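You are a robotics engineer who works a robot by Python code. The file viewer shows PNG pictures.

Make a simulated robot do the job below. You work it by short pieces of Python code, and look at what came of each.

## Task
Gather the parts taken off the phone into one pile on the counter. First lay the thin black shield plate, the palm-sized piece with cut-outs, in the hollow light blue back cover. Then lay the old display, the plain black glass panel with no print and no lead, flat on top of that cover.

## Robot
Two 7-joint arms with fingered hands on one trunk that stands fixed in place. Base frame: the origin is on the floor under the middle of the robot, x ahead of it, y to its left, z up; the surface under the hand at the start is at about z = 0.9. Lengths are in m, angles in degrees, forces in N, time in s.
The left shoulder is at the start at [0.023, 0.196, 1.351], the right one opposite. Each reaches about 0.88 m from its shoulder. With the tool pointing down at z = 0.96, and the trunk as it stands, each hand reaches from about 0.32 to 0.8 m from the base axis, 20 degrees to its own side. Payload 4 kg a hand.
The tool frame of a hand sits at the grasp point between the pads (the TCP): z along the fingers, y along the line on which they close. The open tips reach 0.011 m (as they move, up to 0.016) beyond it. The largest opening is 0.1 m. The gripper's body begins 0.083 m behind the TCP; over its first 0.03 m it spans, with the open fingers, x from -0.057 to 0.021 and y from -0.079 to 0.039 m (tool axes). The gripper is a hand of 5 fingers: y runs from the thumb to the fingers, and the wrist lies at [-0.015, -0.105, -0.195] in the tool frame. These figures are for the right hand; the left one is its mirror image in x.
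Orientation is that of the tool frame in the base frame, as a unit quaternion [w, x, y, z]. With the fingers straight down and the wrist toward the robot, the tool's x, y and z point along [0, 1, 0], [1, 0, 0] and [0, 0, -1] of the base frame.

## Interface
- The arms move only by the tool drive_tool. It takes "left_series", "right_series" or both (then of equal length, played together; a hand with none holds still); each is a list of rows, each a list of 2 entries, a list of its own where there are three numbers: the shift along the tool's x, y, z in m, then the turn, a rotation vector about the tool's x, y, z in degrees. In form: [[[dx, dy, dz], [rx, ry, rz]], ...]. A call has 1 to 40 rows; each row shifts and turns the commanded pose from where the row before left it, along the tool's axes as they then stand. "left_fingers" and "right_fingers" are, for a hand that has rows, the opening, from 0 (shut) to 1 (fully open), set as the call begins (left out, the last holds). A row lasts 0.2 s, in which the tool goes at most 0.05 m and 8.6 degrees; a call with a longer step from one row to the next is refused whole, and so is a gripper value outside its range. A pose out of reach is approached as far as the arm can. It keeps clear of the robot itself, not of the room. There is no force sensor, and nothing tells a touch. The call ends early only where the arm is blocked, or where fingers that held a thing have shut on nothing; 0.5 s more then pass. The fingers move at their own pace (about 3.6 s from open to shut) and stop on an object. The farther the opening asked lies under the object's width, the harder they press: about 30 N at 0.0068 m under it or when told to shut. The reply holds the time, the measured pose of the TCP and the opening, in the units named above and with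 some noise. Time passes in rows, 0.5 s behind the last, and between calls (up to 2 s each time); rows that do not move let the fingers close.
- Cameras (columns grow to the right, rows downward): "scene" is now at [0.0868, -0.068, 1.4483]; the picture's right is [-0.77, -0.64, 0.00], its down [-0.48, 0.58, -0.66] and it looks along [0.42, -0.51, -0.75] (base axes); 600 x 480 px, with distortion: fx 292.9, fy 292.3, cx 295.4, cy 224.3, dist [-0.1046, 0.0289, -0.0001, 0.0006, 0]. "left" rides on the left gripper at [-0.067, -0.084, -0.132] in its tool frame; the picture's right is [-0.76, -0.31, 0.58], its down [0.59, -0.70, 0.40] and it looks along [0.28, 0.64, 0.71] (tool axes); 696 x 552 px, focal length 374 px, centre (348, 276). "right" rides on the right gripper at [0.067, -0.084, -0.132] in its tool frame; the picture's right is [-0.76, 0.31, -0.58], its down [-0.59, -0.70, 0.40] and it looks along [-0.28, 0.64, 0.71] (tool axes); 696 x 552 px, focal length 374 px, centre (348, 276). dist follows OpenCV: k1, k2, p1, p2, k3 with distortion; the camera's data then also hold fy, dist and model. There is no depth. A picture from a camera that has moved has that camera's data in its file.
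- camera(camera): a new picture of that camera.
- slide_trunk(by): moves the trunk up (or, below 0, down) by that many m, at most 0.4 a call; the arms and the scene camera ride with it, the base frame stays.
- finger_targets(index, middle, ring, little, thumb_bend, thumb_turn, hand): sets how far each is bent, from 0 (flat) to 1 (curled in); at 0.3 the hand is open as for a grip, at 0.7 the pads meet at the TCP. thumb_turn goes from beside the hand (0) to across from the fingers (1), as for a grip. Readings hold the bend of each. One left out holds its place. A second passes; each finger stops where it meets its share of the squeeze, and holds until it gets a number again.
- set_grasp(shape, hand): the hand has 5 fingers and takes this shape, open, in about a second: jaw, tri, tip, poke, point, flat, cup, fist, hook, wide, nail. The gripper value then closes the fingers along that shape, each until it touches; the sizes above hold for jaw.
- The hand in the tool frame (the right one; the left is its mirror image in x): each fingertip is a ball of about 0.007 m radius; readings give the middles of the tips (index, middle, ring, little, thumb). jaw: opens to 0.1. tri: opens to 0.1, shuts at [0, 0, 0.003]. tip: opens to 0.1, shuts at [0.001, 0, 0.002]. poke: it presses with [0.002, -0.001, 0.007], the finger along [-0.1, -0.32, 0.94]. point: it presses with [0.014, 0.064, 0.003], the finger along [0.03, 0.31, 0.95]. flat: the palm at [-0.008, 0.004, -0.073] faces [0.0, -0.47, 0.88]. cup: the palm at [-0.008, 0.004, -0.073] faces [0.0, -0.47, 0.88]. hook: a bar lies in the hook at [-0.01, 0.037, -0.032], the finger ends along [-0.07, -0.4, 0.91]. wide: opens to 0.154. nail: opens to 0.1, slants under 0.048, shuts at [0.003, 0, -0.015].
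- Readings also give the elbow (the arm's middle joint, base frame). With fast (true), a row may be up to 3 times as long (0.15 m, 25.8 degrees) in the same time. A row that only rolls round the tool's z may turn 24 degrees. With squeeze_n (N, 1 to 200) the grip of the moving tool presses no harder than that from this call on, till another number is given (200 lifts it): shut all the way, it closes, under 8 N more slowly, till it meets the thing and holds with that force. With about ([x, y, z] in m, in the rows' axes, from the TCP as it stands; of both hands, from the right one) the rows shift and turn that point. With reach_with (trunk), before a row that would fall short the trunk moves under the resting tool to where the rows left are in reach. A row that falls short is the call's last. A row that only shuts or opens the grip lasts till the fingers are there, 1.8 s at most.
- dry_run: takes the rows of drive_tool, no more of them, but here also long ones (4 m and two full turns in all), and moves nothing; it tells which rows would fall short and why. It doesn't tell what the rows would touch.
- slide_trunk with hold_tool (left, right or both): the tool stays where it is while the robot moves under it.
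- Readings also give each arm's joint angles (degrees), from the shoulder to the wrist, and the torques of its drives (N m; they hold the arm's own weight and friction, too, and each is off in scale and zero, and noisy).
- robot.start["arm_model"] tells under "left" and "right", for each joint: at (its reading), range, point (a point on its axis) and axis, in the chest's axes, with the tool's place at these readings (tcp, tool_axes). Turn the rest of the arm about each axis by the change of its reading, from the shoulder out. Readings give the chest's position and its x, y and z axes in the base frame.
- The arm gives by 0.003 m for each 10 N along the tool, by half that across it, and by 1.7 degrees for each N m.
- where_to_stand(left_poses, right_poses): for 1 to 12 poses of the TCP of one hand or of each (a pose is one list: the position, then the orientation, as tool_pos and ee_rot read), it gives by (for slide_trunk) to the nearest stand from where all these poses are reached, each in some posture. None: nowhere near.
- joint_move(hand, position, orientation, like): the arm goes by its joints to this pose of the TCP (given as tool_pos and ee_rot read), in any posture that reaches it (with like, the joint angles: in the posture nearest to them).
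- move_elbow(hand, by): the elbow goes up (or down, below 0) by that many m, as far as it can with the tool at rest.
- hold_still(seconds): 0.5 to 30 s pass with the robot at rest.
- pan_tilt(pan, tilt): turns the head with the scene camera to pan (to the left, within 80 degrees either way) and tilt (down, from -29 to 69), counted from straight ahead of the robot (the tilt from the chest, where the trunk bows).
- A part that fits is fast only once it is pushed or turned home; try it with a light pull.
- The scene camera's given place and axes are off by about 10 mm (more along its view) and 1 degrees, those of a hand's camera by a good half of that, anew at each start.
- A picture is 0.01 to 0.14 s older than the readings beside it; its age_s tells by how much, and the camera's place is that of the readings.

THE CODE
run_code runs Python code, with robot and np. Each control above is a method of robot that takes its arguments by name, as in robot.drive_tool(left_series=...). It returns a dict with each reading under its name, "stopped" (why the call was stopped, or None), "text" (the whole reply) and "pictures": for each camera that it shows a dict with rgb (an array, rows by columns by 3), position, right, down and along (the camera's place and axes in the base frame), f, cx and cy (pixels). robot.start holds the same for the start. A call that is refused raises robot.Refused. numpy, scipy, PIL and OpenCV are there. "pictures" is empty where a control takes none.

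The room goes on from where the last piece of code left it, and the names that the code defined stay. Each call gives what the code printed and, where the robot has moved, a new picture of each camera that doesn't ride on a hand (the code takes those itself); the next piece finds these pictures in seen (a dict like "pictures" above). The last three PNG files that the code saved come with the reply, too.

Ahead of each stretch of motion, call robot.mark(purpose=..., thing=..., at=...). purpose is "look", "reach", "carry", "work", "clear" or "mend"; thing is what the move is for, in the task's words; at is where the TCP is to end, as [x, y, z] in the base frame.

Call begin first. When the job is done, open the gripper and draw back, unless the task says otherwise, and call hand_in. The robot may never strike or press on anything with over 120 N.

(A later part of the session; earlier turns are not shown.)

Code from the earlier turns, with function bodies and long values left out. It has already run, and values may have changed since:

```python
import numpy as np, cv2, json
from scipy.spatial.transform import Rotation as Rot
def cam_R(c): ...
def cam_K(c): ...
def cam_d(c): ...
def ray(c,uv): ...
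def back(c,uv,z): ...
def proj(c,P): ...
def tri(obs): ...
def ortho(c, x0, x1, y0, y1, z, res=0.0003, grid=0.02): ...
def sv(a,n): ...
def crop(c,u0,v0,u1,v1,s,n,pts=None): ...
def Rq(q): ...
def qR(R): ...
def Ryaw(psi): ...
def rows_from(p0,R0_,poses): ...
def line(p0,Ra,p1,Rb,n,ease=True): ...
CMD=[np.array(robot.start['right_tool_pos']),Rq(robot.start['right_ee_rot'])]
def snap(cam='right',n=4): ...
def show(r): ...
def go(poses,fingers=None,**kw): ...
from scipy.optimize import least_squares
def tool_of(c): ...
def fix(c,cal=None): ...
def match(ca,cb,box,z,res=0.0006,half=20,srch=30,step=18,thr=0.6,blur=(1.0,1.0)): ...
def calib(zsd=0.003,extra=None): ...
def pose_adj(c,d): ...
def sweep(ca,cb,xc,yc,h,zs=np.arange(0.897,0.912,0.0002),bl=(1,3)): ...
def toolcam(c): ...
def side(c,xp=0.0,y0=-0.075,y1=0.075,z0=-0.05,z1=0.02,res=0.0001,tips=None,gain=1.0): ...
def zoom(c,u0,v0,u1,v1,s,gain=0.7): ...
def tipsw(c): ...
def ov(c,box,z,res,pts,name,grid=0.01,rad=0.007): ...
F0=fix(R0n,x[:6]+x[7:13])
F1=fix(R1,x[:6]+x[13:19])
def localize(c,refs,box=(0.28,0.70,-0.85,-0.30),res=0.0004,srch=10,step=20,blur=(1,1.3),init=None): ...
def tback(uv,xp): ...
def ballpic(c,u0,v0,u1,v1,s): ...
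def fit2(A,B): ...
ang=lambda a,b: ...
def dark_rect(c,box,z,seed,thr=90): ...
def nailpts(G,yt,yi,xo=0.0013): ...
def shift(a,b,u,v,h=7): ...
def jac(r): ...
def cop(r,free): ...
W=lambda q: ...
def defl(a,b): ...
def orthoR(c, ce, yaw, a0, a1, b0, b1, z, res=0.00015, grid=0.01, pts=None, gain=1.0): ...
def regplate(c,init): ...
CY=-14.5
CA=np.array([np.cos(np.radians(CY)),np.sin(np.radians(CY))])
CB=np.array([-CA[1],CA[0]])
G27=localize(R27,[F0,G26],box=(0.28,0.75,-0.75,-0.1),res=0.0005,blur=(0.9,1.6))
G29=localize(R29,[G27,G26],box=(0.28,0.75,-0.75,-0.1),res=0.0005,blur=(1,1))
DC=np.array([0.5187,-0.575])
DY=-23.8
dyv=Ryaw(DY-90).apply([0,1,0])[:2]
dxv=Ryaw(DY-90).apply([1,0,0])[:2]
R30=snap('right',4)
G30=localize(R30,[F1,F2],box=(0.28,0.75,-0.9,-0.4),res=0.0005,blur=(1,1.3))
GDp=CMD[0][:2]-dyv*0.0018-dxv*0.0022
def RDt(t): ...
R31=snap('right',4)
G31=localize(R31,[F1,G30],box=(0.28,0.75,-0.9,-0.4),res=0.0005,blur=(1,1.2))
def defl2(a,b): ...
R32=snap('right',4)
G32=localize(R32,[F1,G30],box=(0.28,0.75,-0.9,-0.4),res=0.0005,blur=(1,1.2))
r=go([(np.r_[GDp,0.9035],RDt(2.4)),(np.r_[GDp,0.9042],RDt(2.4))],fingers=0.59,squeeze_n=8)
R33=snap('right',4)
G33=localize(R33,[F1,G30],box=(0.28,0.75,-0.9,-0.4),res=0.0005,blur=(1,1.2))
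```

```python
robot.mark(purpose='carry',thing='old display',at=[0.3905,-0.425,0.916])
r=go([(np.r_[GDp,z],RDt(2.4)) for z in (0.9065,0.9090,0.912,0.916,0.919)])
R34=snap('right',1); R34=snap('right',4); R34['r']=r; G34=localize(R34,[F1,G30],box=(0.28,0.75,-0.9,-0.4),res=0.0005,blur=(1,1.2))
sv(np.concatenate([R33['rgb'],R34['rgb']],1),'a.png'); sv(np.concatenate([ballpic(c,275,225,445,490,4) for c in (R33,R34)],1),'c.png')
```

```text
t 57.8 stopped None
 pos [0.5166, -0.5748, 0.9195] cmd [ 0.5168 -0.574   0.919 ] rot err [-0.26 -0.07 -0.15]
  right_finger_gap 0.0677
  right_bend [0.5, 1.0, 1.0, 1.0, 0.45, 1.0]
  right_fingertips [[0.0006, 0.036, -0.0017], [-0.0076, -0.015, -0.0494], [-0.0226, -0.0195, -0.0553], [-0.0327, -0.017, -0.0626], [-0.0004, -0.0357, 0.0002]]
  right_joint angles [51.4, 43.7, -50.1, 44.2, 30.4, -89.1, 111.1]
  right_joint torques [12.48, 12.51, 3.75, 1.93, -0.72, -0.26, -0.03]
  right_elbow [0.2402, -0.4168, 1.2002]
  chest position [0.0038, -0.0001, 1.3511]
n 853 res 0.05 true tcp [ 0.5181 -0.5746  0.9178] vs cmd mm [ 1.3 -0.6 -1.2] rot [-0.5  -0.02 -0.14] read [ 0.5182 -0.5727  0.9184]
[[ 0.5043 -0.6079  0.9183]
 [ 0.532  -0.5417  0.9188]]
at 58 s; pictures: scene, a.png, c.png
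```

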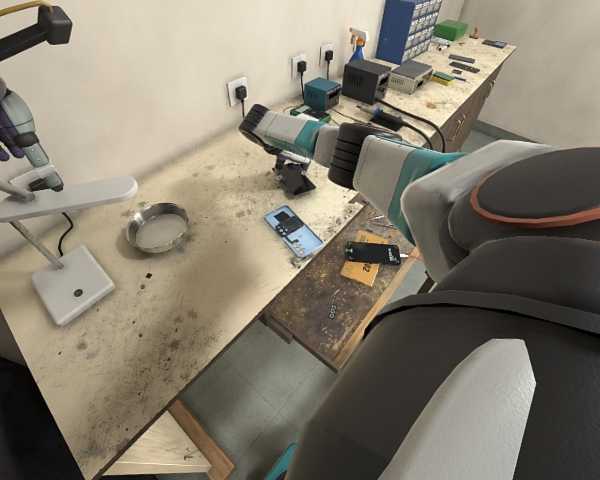

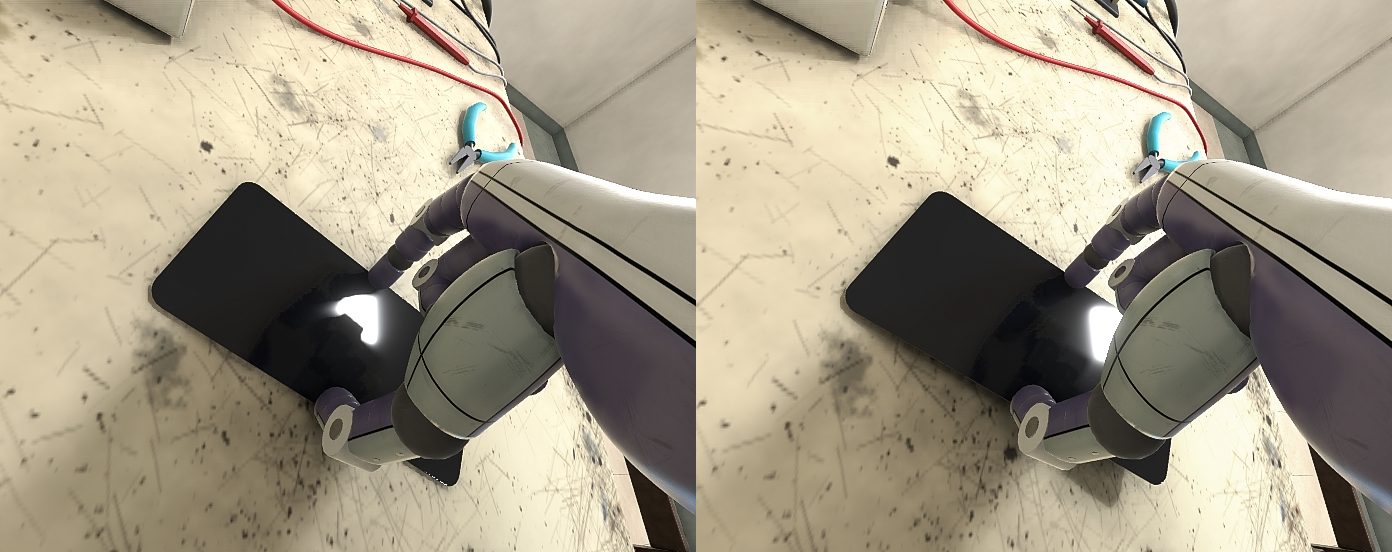

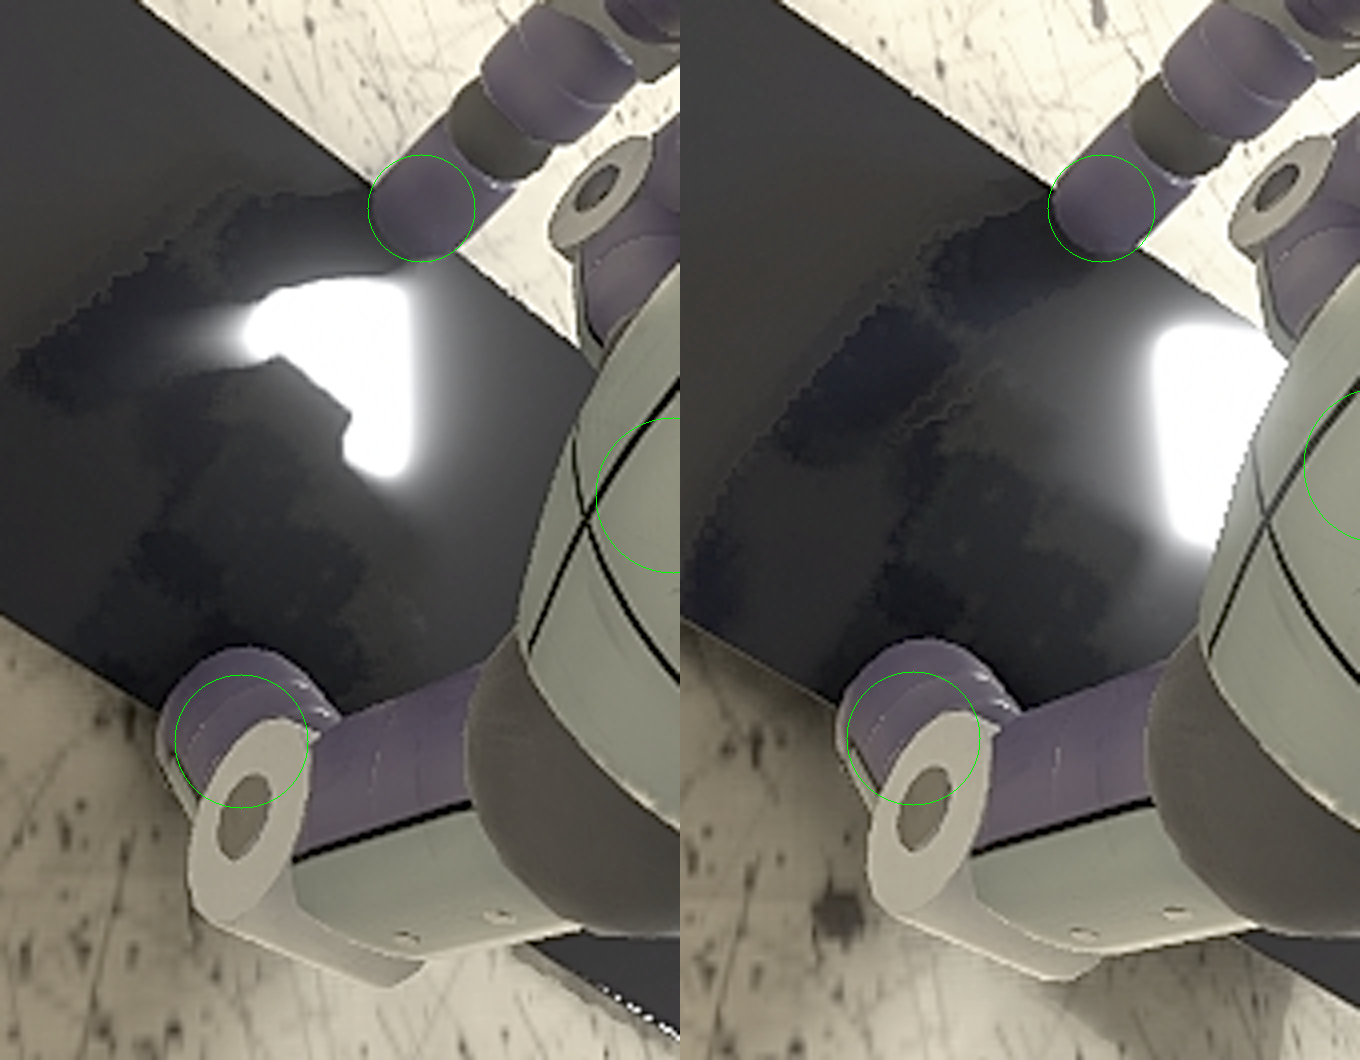

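```python
from scipy.ndimage import map_coordinates
def rrect(L,Wd,rc,n=3e-3):
    P=[];N=[]
    for sx,sy,a0 in [(1,1,0),(-1,1,90),(-1,-1,180),(1,-1,270)]:
        for a in np.radians(np.linspace(a0+10,a0+80,5)):
            nn=np.array([np.cos(a),np.sin(a)]); P.append(np.array([sx*(L/2-rc),sy*(Wd/2-rc)])+rc*nn); N.append(nn)
    for s in (1,-1):
        for t in np.arange(-L/2+rc,L/2-rc,n): P.append([t,s*Wd/2]); N.append([0,s])
        for t in np.arange(-Wd/2+rc,Wd/2-rc,n): P.append([s*L/2,t]); N.append([s,0])
    return np.c_[np.array(P),np.zeros(len(P))],np.c_[np.array(N),np.zeros(len(P))]
DP,DN=rrect(0.1606,0.0742,0.0075)
def fitdisp(c,p,R,name=None,ws=(16,8,4,3)):
    g=cv2.GaussianBlur(c['rgb'].astype(np.float32).mean(2),(0,0),0.7); x=np.zeros(6)
    pts=lambda x,Q:p+x[:3]+(R*Rot.from_rotvec(x[3:])).apply(Q)
    for w in ws:
        uv=proj(c,pts(x,DP)); tg=proj(c,pts(x,DP+1e-3*np.c_[-DN[:,1],DN[:,0],DN[:,2]]))-uv; n=np.c_[tg[:,1],-tg[:,0]]; n/=np.linalg.norm(n,axis=1,keepdims=True)
        n*=np.sign(((proj(c,pts(x,DP+1e-3*DN))-uv)*n).sum(1))[:,None]
        s=np.arange(-w-3,w+3.01,0.125); Q=uv[:,None]+s[None,:,None]*n[:,None]; I=map_coordinates(g,[Q[...,1],Q[...,0]],order=1)
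        D=I[:,8:]-I[:,:-8]; k=np.argmax(D[:,20:-20],1)+24; ii=np.arange(len(k))
        E=Q[ii,k]; hm=HANDM[np.clip(E[:,1].astype(int),0,551),np.clip(E[:,0].astype(int),0,695)]
        ok=(I[ii,k-20]<75)&(I[ii,k+20]>I[ii,k-20]+22)&(hm==0)&(E.min(1)>3)&(E[:,1]<548)
        sol=least_squares(lambda x:((proj(c,pts(x,DP[ok]))-E[ok])*n[ok]).sum(1),x,loss='soft_l1',f_scale=0.4,x_scale=1e-3); x=sol.x
    pn=p+x[:3]; Rn=R*Rot.from_rotvec(x[3:])
    print('n',ok.sum(),'res',round(np.median(np.abs(sol.fun)),2),'centre',np.round(pn,4),'yaw,pitch,roll',np.round(Rn.as_euler('ZYX',degrees=True),2),'ends z',np.round(pts(x,np.array([[.08,0,0],[-.08,0,0]]))[:,2],4))
    if name:
        a=cv2.resize(c['rgb'],None,fx=2,fy=2)
        for (u,v),o in zip(proj(c,pts(x,DP)),ok): cv2.circle(a,(int(2*u+1),int(2*v+1)),2,(0,255,0) if o else (255,0,0),-1)
        sv(a,name)
    return pn,Rn
HANDM=np.zeros((552,696),np.uint8); cv2.fillPoly(HANDM,[np.array([(305,410),(320,378),(365,385),(400,375),(410,320),(400,295),(362,292),(365,262),(420,195),(480,152),(695,185),(695,551),(660,540),(540,405),(470,448),(415,462),(370,480),(320,465)])],1)
Rd0=Rot.from_euler('z',DY,degrees=True)
D33=fitdisp(G33,np.r_[DC,0.902],Rd0)
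D34=fitdisp(G34,np.r_[DC+[-0.001,-0.0015],0.912],Rd0*Rot.from_euler('y',5,degrees=True),'a.png')
R34b=snap('right',4); print(np.abs(cv2.GaussianBlur(R34b['rgb'].astype(np.float32)/R34b['rgb'].mean()-R34['rgb'].astype(np.float32)/R34['rgb'].mean(),(0,0),1)).max())
```

```text
n 91 res 0.13 centre [ 0.519  -0.5755  0.9019] yaw,pitch,roll [-23.6    0.16  -0.41] ends z [0.9017 0.9021]
n 80 res 0.62 centre [ 0.5181 -0.5766  0.9119] yaw,pitch,roll [-22.52   5.33  -2.52] ends z [0.9045 0.9194]
0.06922217698930841
at 58 s; pictures: a.png
```

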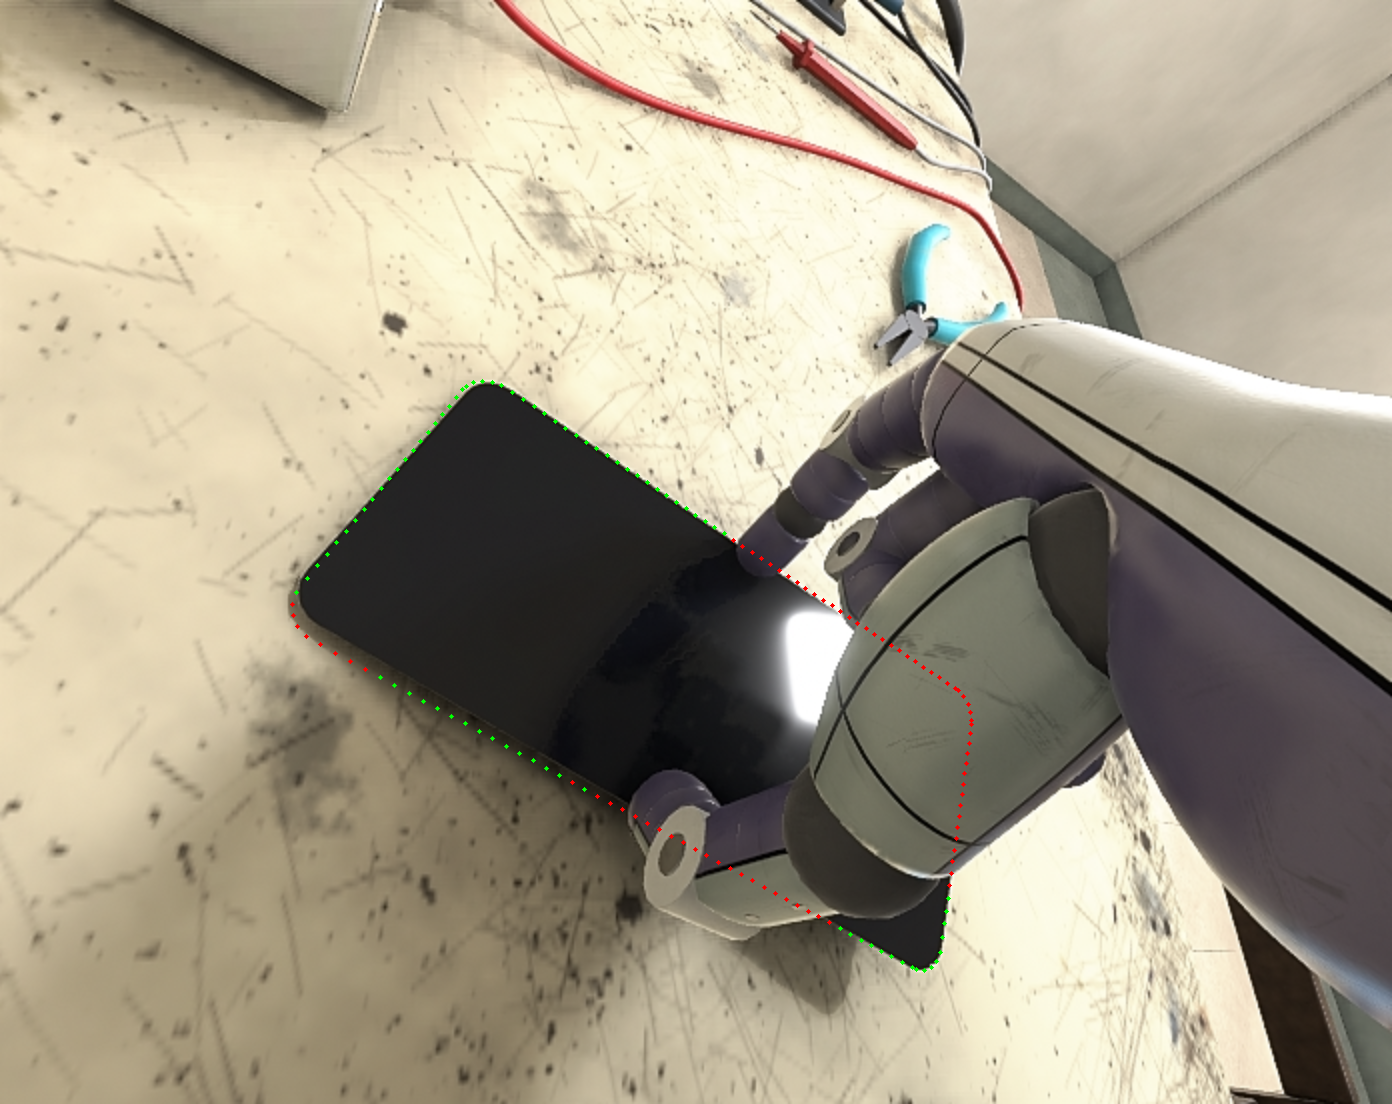

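```python
for pitch in (5,7):
    D34=fitdisp(G34,np.r_[DC+[-0.0005,-0.0012],0.912],Rd0*Rot.from_euler('y',pitch,degrees=True),'a.png',ws=(2.5,2,1.5,1.5))
sv(np.concatenate([zoom(c,130,165,280,345,5,0.6) for c in (R33,R34)],1),'c.png')
print(G34['tR'].inv().apply(D34[0]-G34['tp']),G33['tR'].inv().apply(D33[0]-G33['tp']))
```

```text
n 71 res 0.12 centre [ 0.5179 -0.5781  0.9109] yaw,pitch,roll [-24.16   6.33  -0.71] ends z [0.9021 0.9197]
n 61 res 0.14 centre [ 0.5207 -0.5639  0.9368] yaw,pitch,roll [-21.85   3.73  12.67] ends z [0.9316 0.942 ]
[-0.00186058 -0.01144148 -0.01865119] [0.00078941 0.0026588  0.00591947]
at 58 s; pictures: a.png, c.png
```

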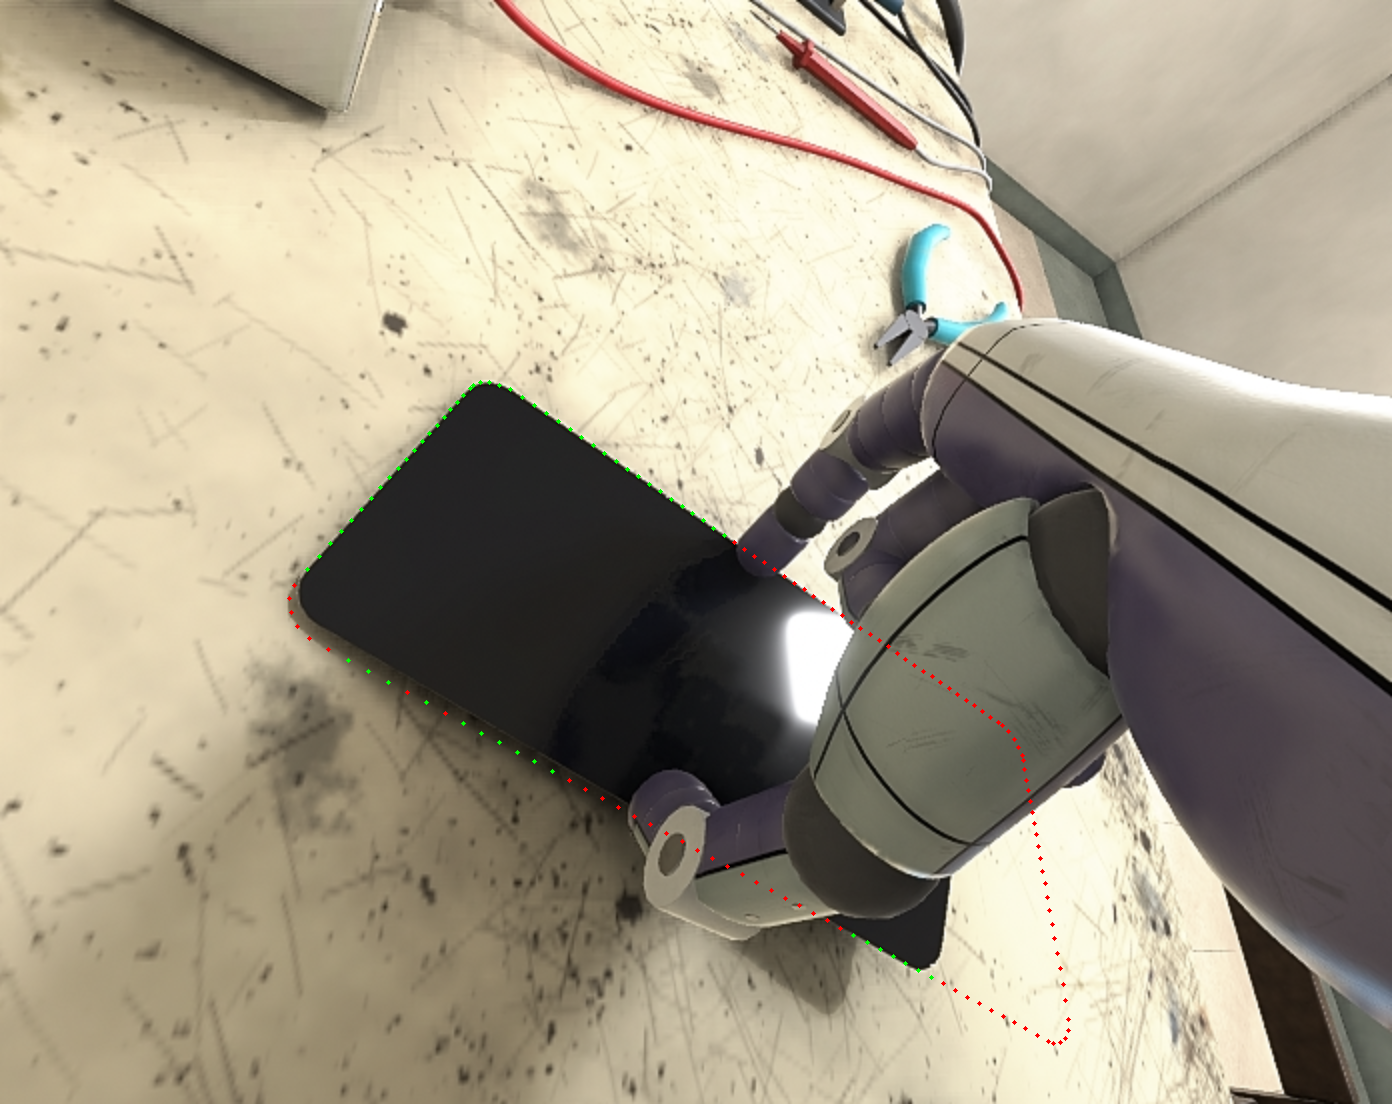

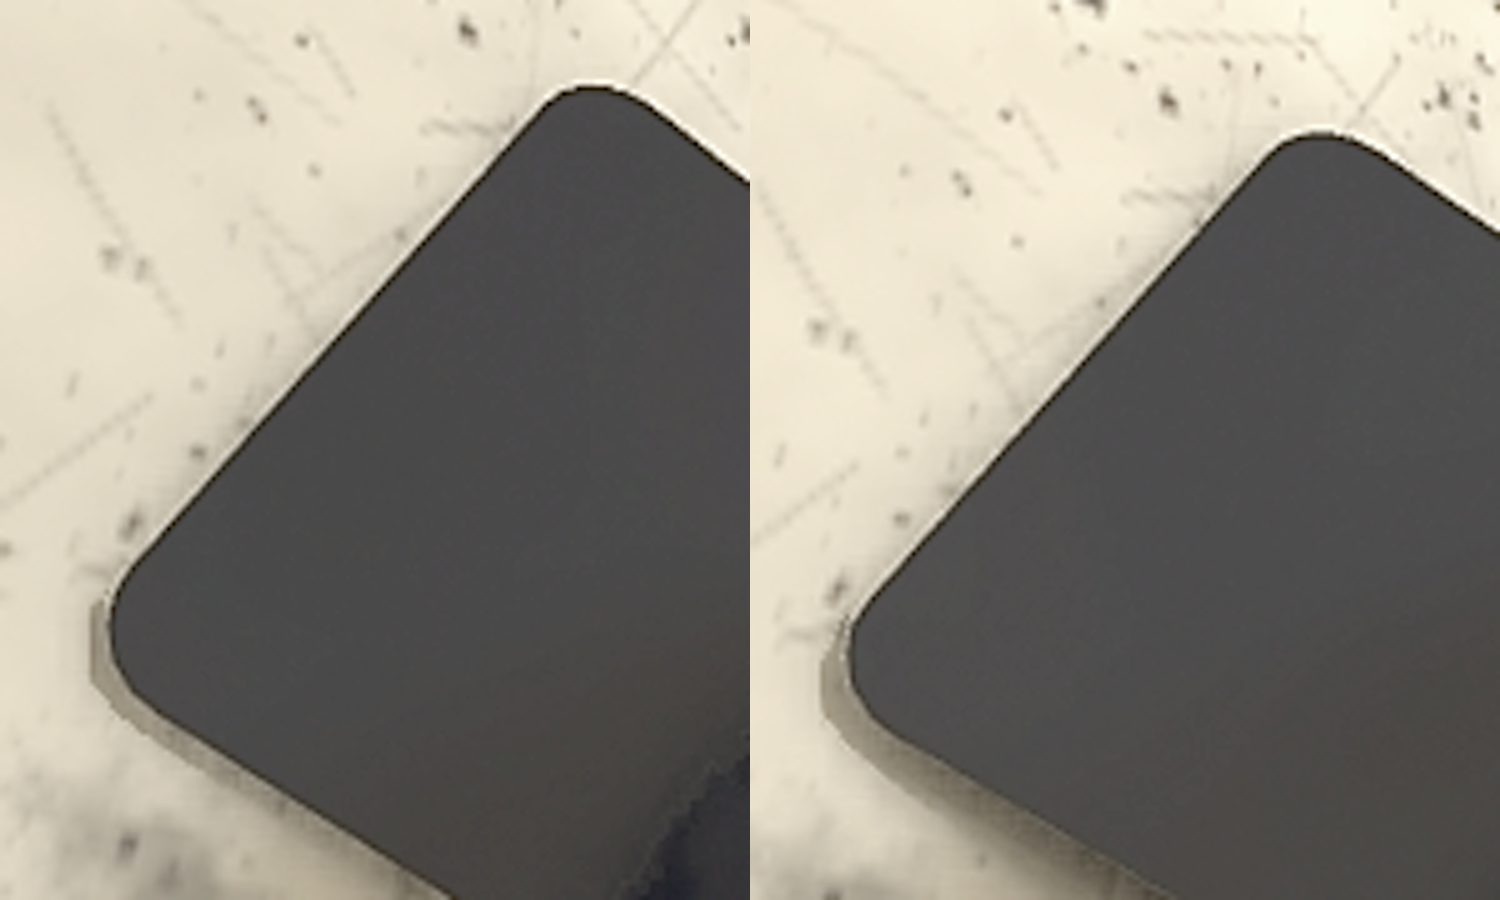

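```python
CC=np.array([0.3905,-0.425])
RC=Ryaw(-106.5)*Rot.from_euler('xy',[2.8,0.0],degrees=True)
off=RC.apply([0.0008,0.0027,0.006])[:2]
ST=CC+CA*0.075-off-np.array([0.001,0.0])
p0=CMD[0].copy(); Ra=CMD[1]; rv=(Ra.inv()*RC).as_rotvec(); ctrl=ST+CA*0.05-CB*0.015
n=12; poses=[]
for i in range(1,n+1):
    t=i/n; s=t*t*(3-2*t); xy=(1-s)**2*p0[:2]+2*s*(1-s)*ctrl+s*s*ST
    poses.append((np.r_[xy,p0[2]+0.007*min(1,i/4)],Ra*Rot.from_rotvec(rv*s)))
print(robot.dry_run(right_series=rows_from(*CMD,poses+[(np.r_[CC-off,0.917],RC)]))['text'])
r=go(poses)
R35=snap('right',1); R35=snap('right',4); R35['r']=r; G35=localize(R35,[F0,F1,G30],box=(0.28,0.75,-0.85,-0.25),res=0.0005,blur=(1,1.3))
sv(R35['rgb'],'b.png')
for pitch in (8,10,11):
    D35=fitdisp(G35,G35['tp']+G35['tR'].apply([0.0008,0.0027,0.0065]),Rot.from_euler('ZY',[-16.5,pitch],degrees=True),'a.png',ws=(4,2,1.5,1.5))
```

```text
every row is in reach
right fingertips at the last pose, as now bent (base frame): [[0.381, -0.458, 0.917], [0.386, -0.409, 0.966], [0.373, -0.401, 0.972], [0.364, -0.4, 0.979], [0.4, -0.39, 0.918]]
t 60.7 stopped None
 pos [0.4615, -0.441, 0.9255] cmd [ 0.462  -0.4412  0.926 ] rot err [-0.08 -0.39  0.3 ]
  right_finger_gap 0.0677
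  right_bend [0.5, 1.0, 1.0, 1.0, 0.45, 1.0]
  right_fingertips [[0.0006, 0.036, -0.0017], [-0.0076, -0.015, -0.0494], [-0.0226, -0.0195, -0.0553], [-0.0327, -0.017, -0.0626], [-0.0004, -0.0357, 0.0002]]
  right_joint angles [39.4, 52.2, -51.9, 85.4, 36.1, -105.2, 130.0]
  right_joint torques [10.14, 12.36, 6.37, 1.96, -0.54, -0.43, -0.02]
  right_elbow [0.1837, -0.4495, 1.1832]
  chest position [0.0038, 0.0, 1.3512]
n 418 res 0.04 true tcp [ 0.4633 -0.4409  0.9256] vs cmd mm [ 1.2  0.3 -0.4] rot [-0.3  -0.21  0.39] read [ 0.4621 -0.4399  0.9265]
[[ 0.4534 -0.4756  0.9258]
 [ 0.4732 -0.4067  0.927 ]]
n 66 res 0.12 centre [ 0.4634 -0.4444  0.9184] yaw,pitch,roll [-17.28   8.82  -0.31] ends z [0.9062 0.9307]
n 67 res 0.35 centre [ 0.4636 -0.4438  0.9188] yaw,pitch,roll [-16.68   8.65  -1.43] ends z [0.9068 0.9308]
n 59 res 0.11 centre [ 0.4647 -0.4279  0.9494] yaw,pitch,roll [-14.37   5.17  15.35] ends z [0.9422 0.9566]
at 61 s; pictures: scene, b.png, a.png
```

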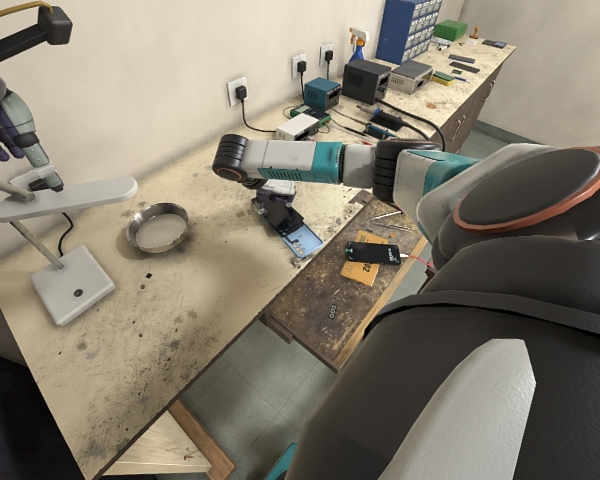

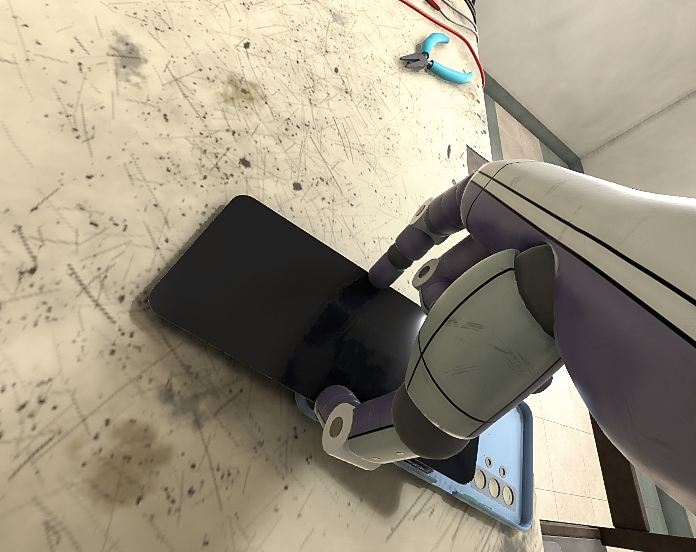

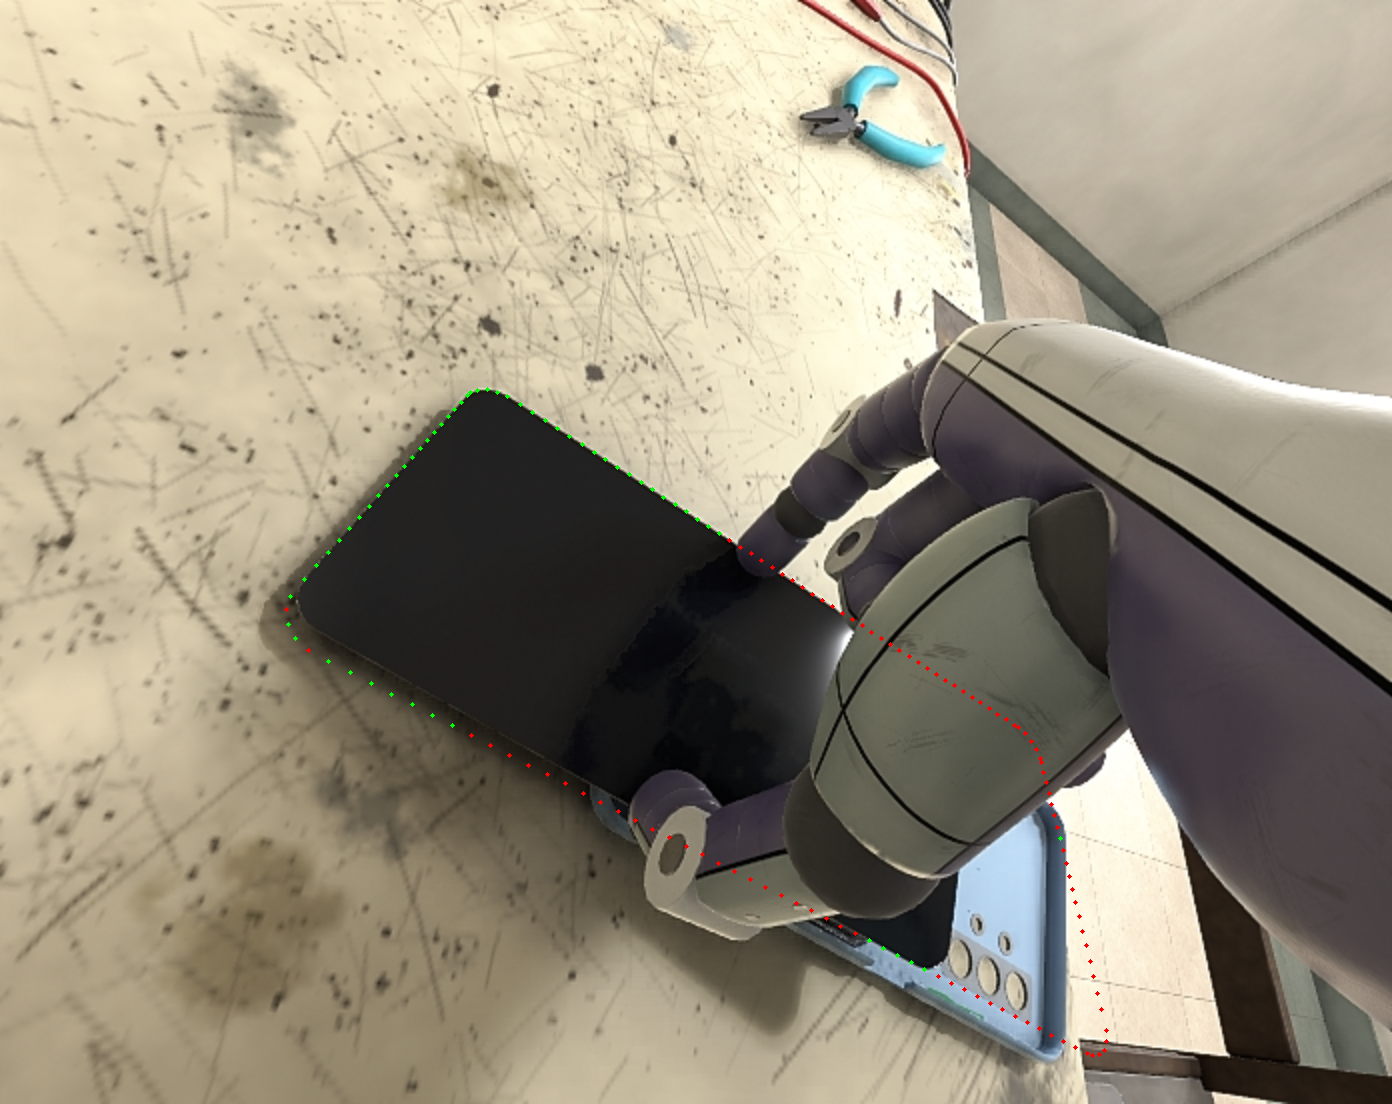

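```python
D35=fitdisp(G35,G35['tp']+G35['tR'].apply([0.0008,0.0027,0.0065]),Rot.from_euler('ZY',[-16.5,8],degrees=True),'b.png',ws=(4,2,1.5,1.5))
DT=(G35['tR'].inv().apply(D35[0]-G35['tp']),G35['tR'].inv()*D35[1]); print(DT[0])
def outline(ce,yaw,L,Wd,rc):
    P=np.concatenate([np.array([sx*(L/2-rc),sy*(Wd/2-rc)])+rc*np.c_[np.cos(a),np.sin(a)] for sx,sy,a0 in [(1,1,0),(-1,1,90),(-1,-1,180),(1,-1,270)] for a in [np.radians(np.linspace(a0,a0+90,8))]])
    return np.array(ce)[:2]+Rot.from_euler('z',yaw,degrees=True).apply(np.c_[P,np.zeros(len(P))])[:,:2]
sv(np.concatenate([orthoR(c,CC,CY,-0.09,0.09,-0.05,0.05,0.9078,gain=0.8,pts=outline(CC,CY,0.1645,0.0758,0.009)) for c in (G35,G29)],1),'a.png')
def tool_for(ce,yaw,pitch):
    Rt=Rot.from_euler('ZY',[yaw,pitch],degrees=True)*DT[1].inv(); return np.array(ce)-Rt.apply(DT[0]),Rt
eP=G35['tp']-CMD[0]; eR=CMD[1].inv()*G35['tR']
pT,RT=tool_for(np.r_[CC,0.9155],CY-2,1.0); pT=pT-eP; RT=RT*eR.inv(); print(pT,(Ryaw(-106.5).inv()*RT).as_rotvec(degrees=True))
poses=line(CMD[0],CMD[1],pT,RT,8)
print(robot.dry_run(right_series=rows_from(*CMD,poses+[(pT-[0,0,0.006],RT),(pT+[0,0,0.03],RT)]))['text'])
```

```text
n 66 res 0.12 centre [ 0.4634 -0.4444  0.9184] yaw,pitch,roll [-17.28   8.82  -0.31] ends z [0.9062 0.9307]
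[0.00121309 0.00362894 0.00706097]
[ 0.38811574 -0.42157318  0.92286884] [ 3.05112903  7.80117584 -0.93898245]
every row is in reach
right fingertips at the last pose, as now bent (base frame): [[0.379, -0.457, 0.952], [0.378, -0.406, 1.0], [0.363, -0.398, 1.004], [0.353, -0.398, 1.01], [0.397, -0.388, 0.954]]
at 61 s; pictures: scene, b.png, a.png
```

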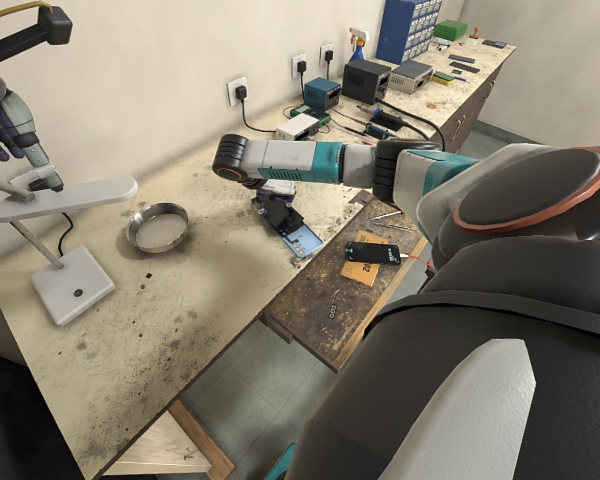

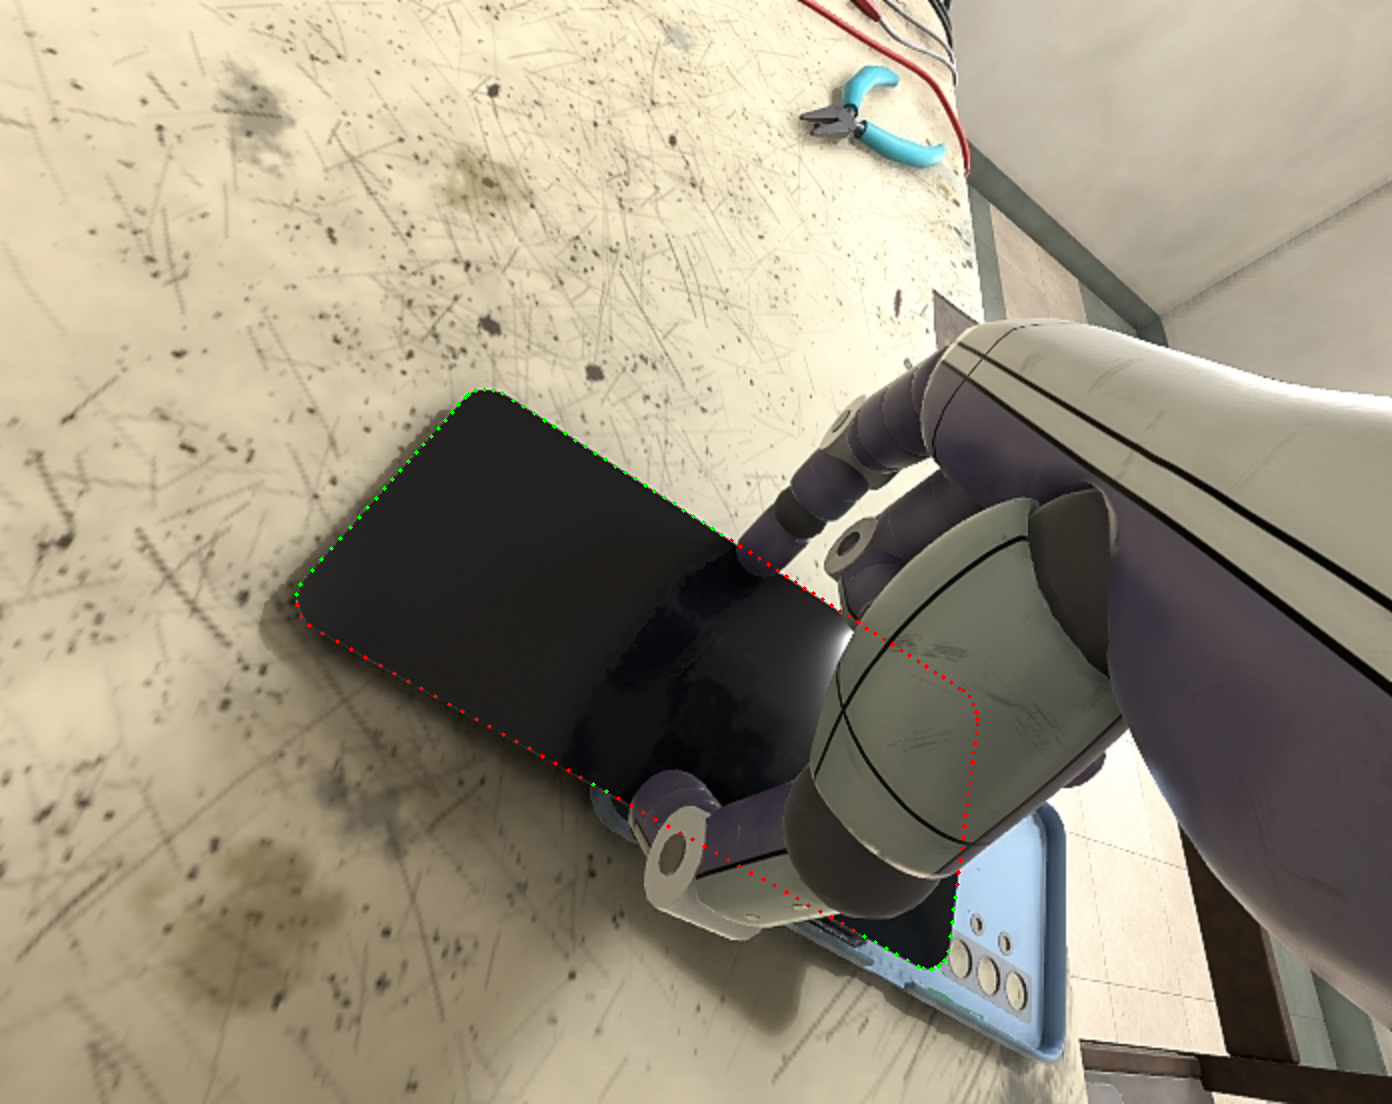

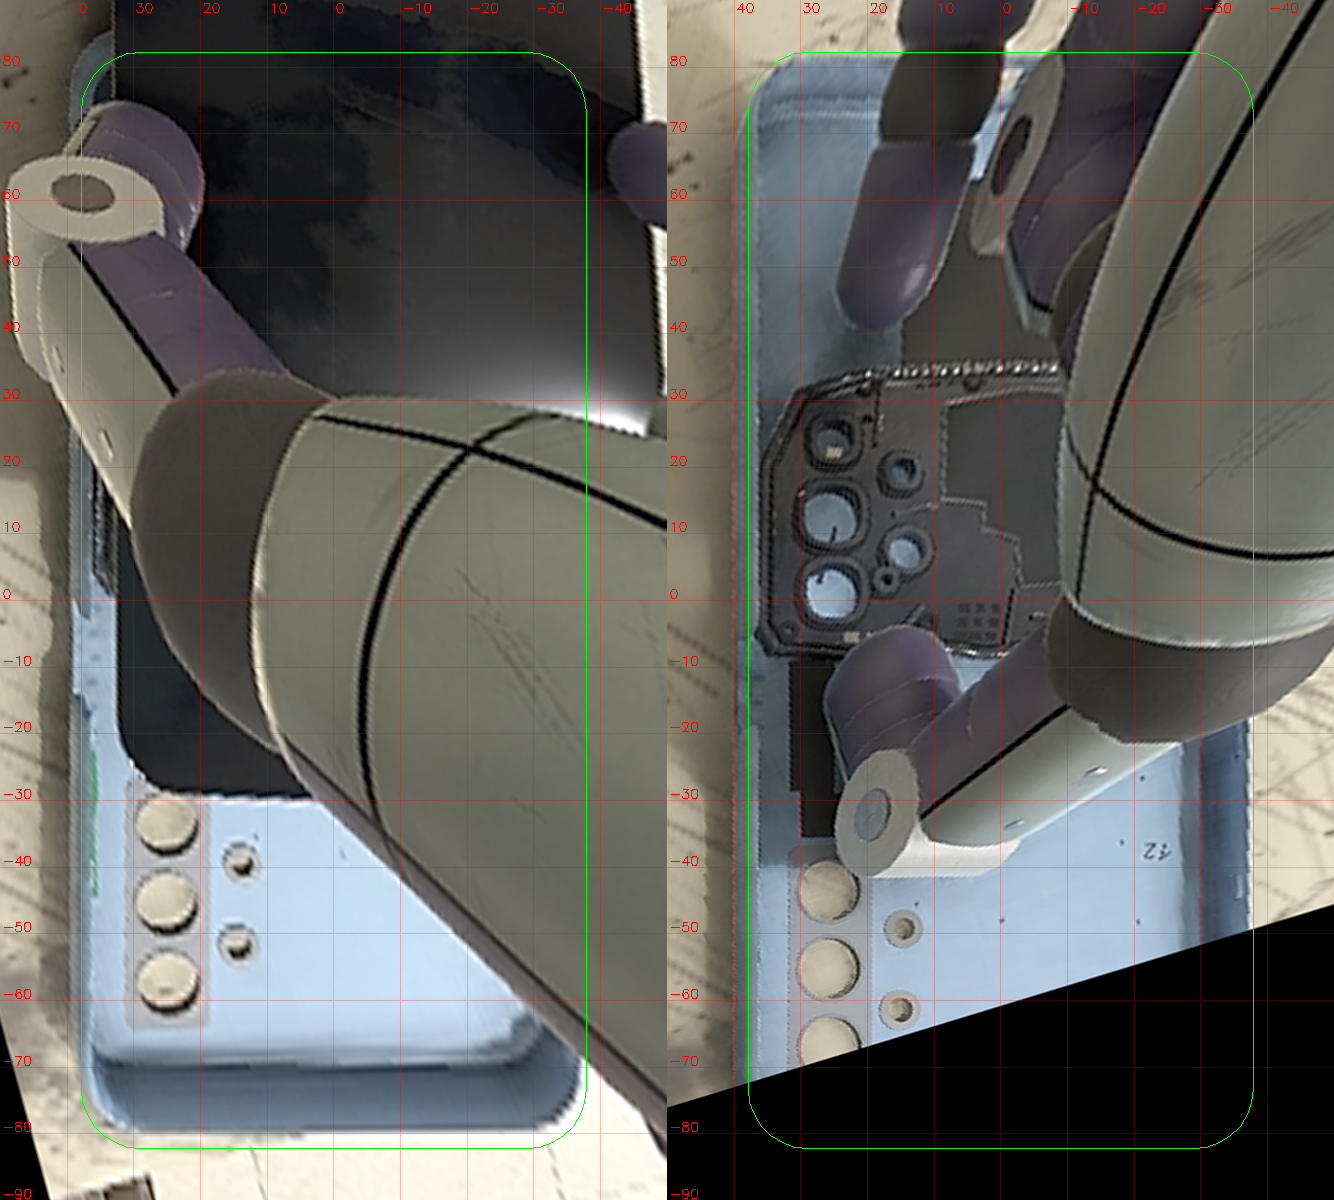

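```python
CC=CC+CA*0.0004-CB*0.0005
pT,RT=tool_for(np.r_[CC,0.914],CY-2,0.6); pT=pT-eP; RT=RT*eR.inv()
p0=CMD[0].copy(); Ra=CMD[1]; rv=(Ra.inv()*RT).as_rotvec(); sm=lambda t:(lambda u:u*u*(3-2*u))(min(1,max(0,t)))
poses=[(np.r_[p0[:2]+(pT-p0)[:2]*sm(i/8),p0[2]+(pT-p0)[2]*sm((i-3)/5)],Ra*Rot.from_rotvec(rv*sm(i/6))) for i in range(1,9)]
r=go(poses)
R36=snap('right',1); R36=snap('right',4); R36['r']=r; G36=localize(R36,[F0,G35,G27],box=(0.28,0.75,-0.85,-0.15),res=0.0005,blur=(1,1.2))
D36=fitdisp(G36,G36['tp']+G36['tR'].apply(DT[0]),G36['tR']*DT[1],'b.png',ws=(3,2,1.5,1.5))
print('a,b mm',(D36[0][:2]-CC)@CA*1e3,(D36[0][:2]-CC)@CB*1e3, G36['tR'].inv().apply(D36[0]-G36['tp']))
sv(orthoR(G36,CC,CY,-0.09,0.09,-0.05,0.05,0.907,gain=0.7,pts=outline(CC,CY,0.164,0.0756,0.009)),'a.png')
```

```text
t 62.8 stopped None
 pos [0.3873, -0.4239, 0.9204] cmd [ 0.3883 -0.4221  0.9214] rot err [-0.08 -0.52  0.13]
  right_finger_gap 0.0677
  right_bend [0.49, 1.0, 1.0, 1.0, 0.45, 1.0]
  right_fingertips [[0.0007, 0.0365, -0.0017], [-0.0076, -0.015, -0.0494], [-0.0226, -0.0195, -0.0553], [-0.0327, -0.017, -0.0626], [-0.0021, -0.035, -0.0007]]
  right_joint angles [25.2, 62.6, -49.7, 107.8, 33.5, -102.4, 146.4]
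  right_joint torques [7.67, 14.98, 6.1, 2.1, -0.52, -0.53, -0.05]
  right_elbow [0.1161, -0.4881, 1.1936]
  chest position [0.0037, -0.0002, 1.3512]
n 516 res 0.07 true tcp [ 0.3893 -0.4231  0.9205] vs cmd mm [ 1.  -0.9 -0.8] rot [-0.36 -0.33  0.25] read [ 0.3888 -0.4235  0.92  ]
[[ 0.3799 -0.4584  0.9206]
 [ 0.3967 -0.3888  0.9225]]
n 88 res 0.23 centre [ 0.3911 -0.4241  0.9152] yaw,pitch,roll [-14.94   1.22  -2.7 ] ends z [0.9135 0.9168]
a,b mm -0.03480228680614829 1.5498231982138262 [0.00122745 0.00075546 0.00554758]
at 63 s; pictures: scene, b.png, a.png
```

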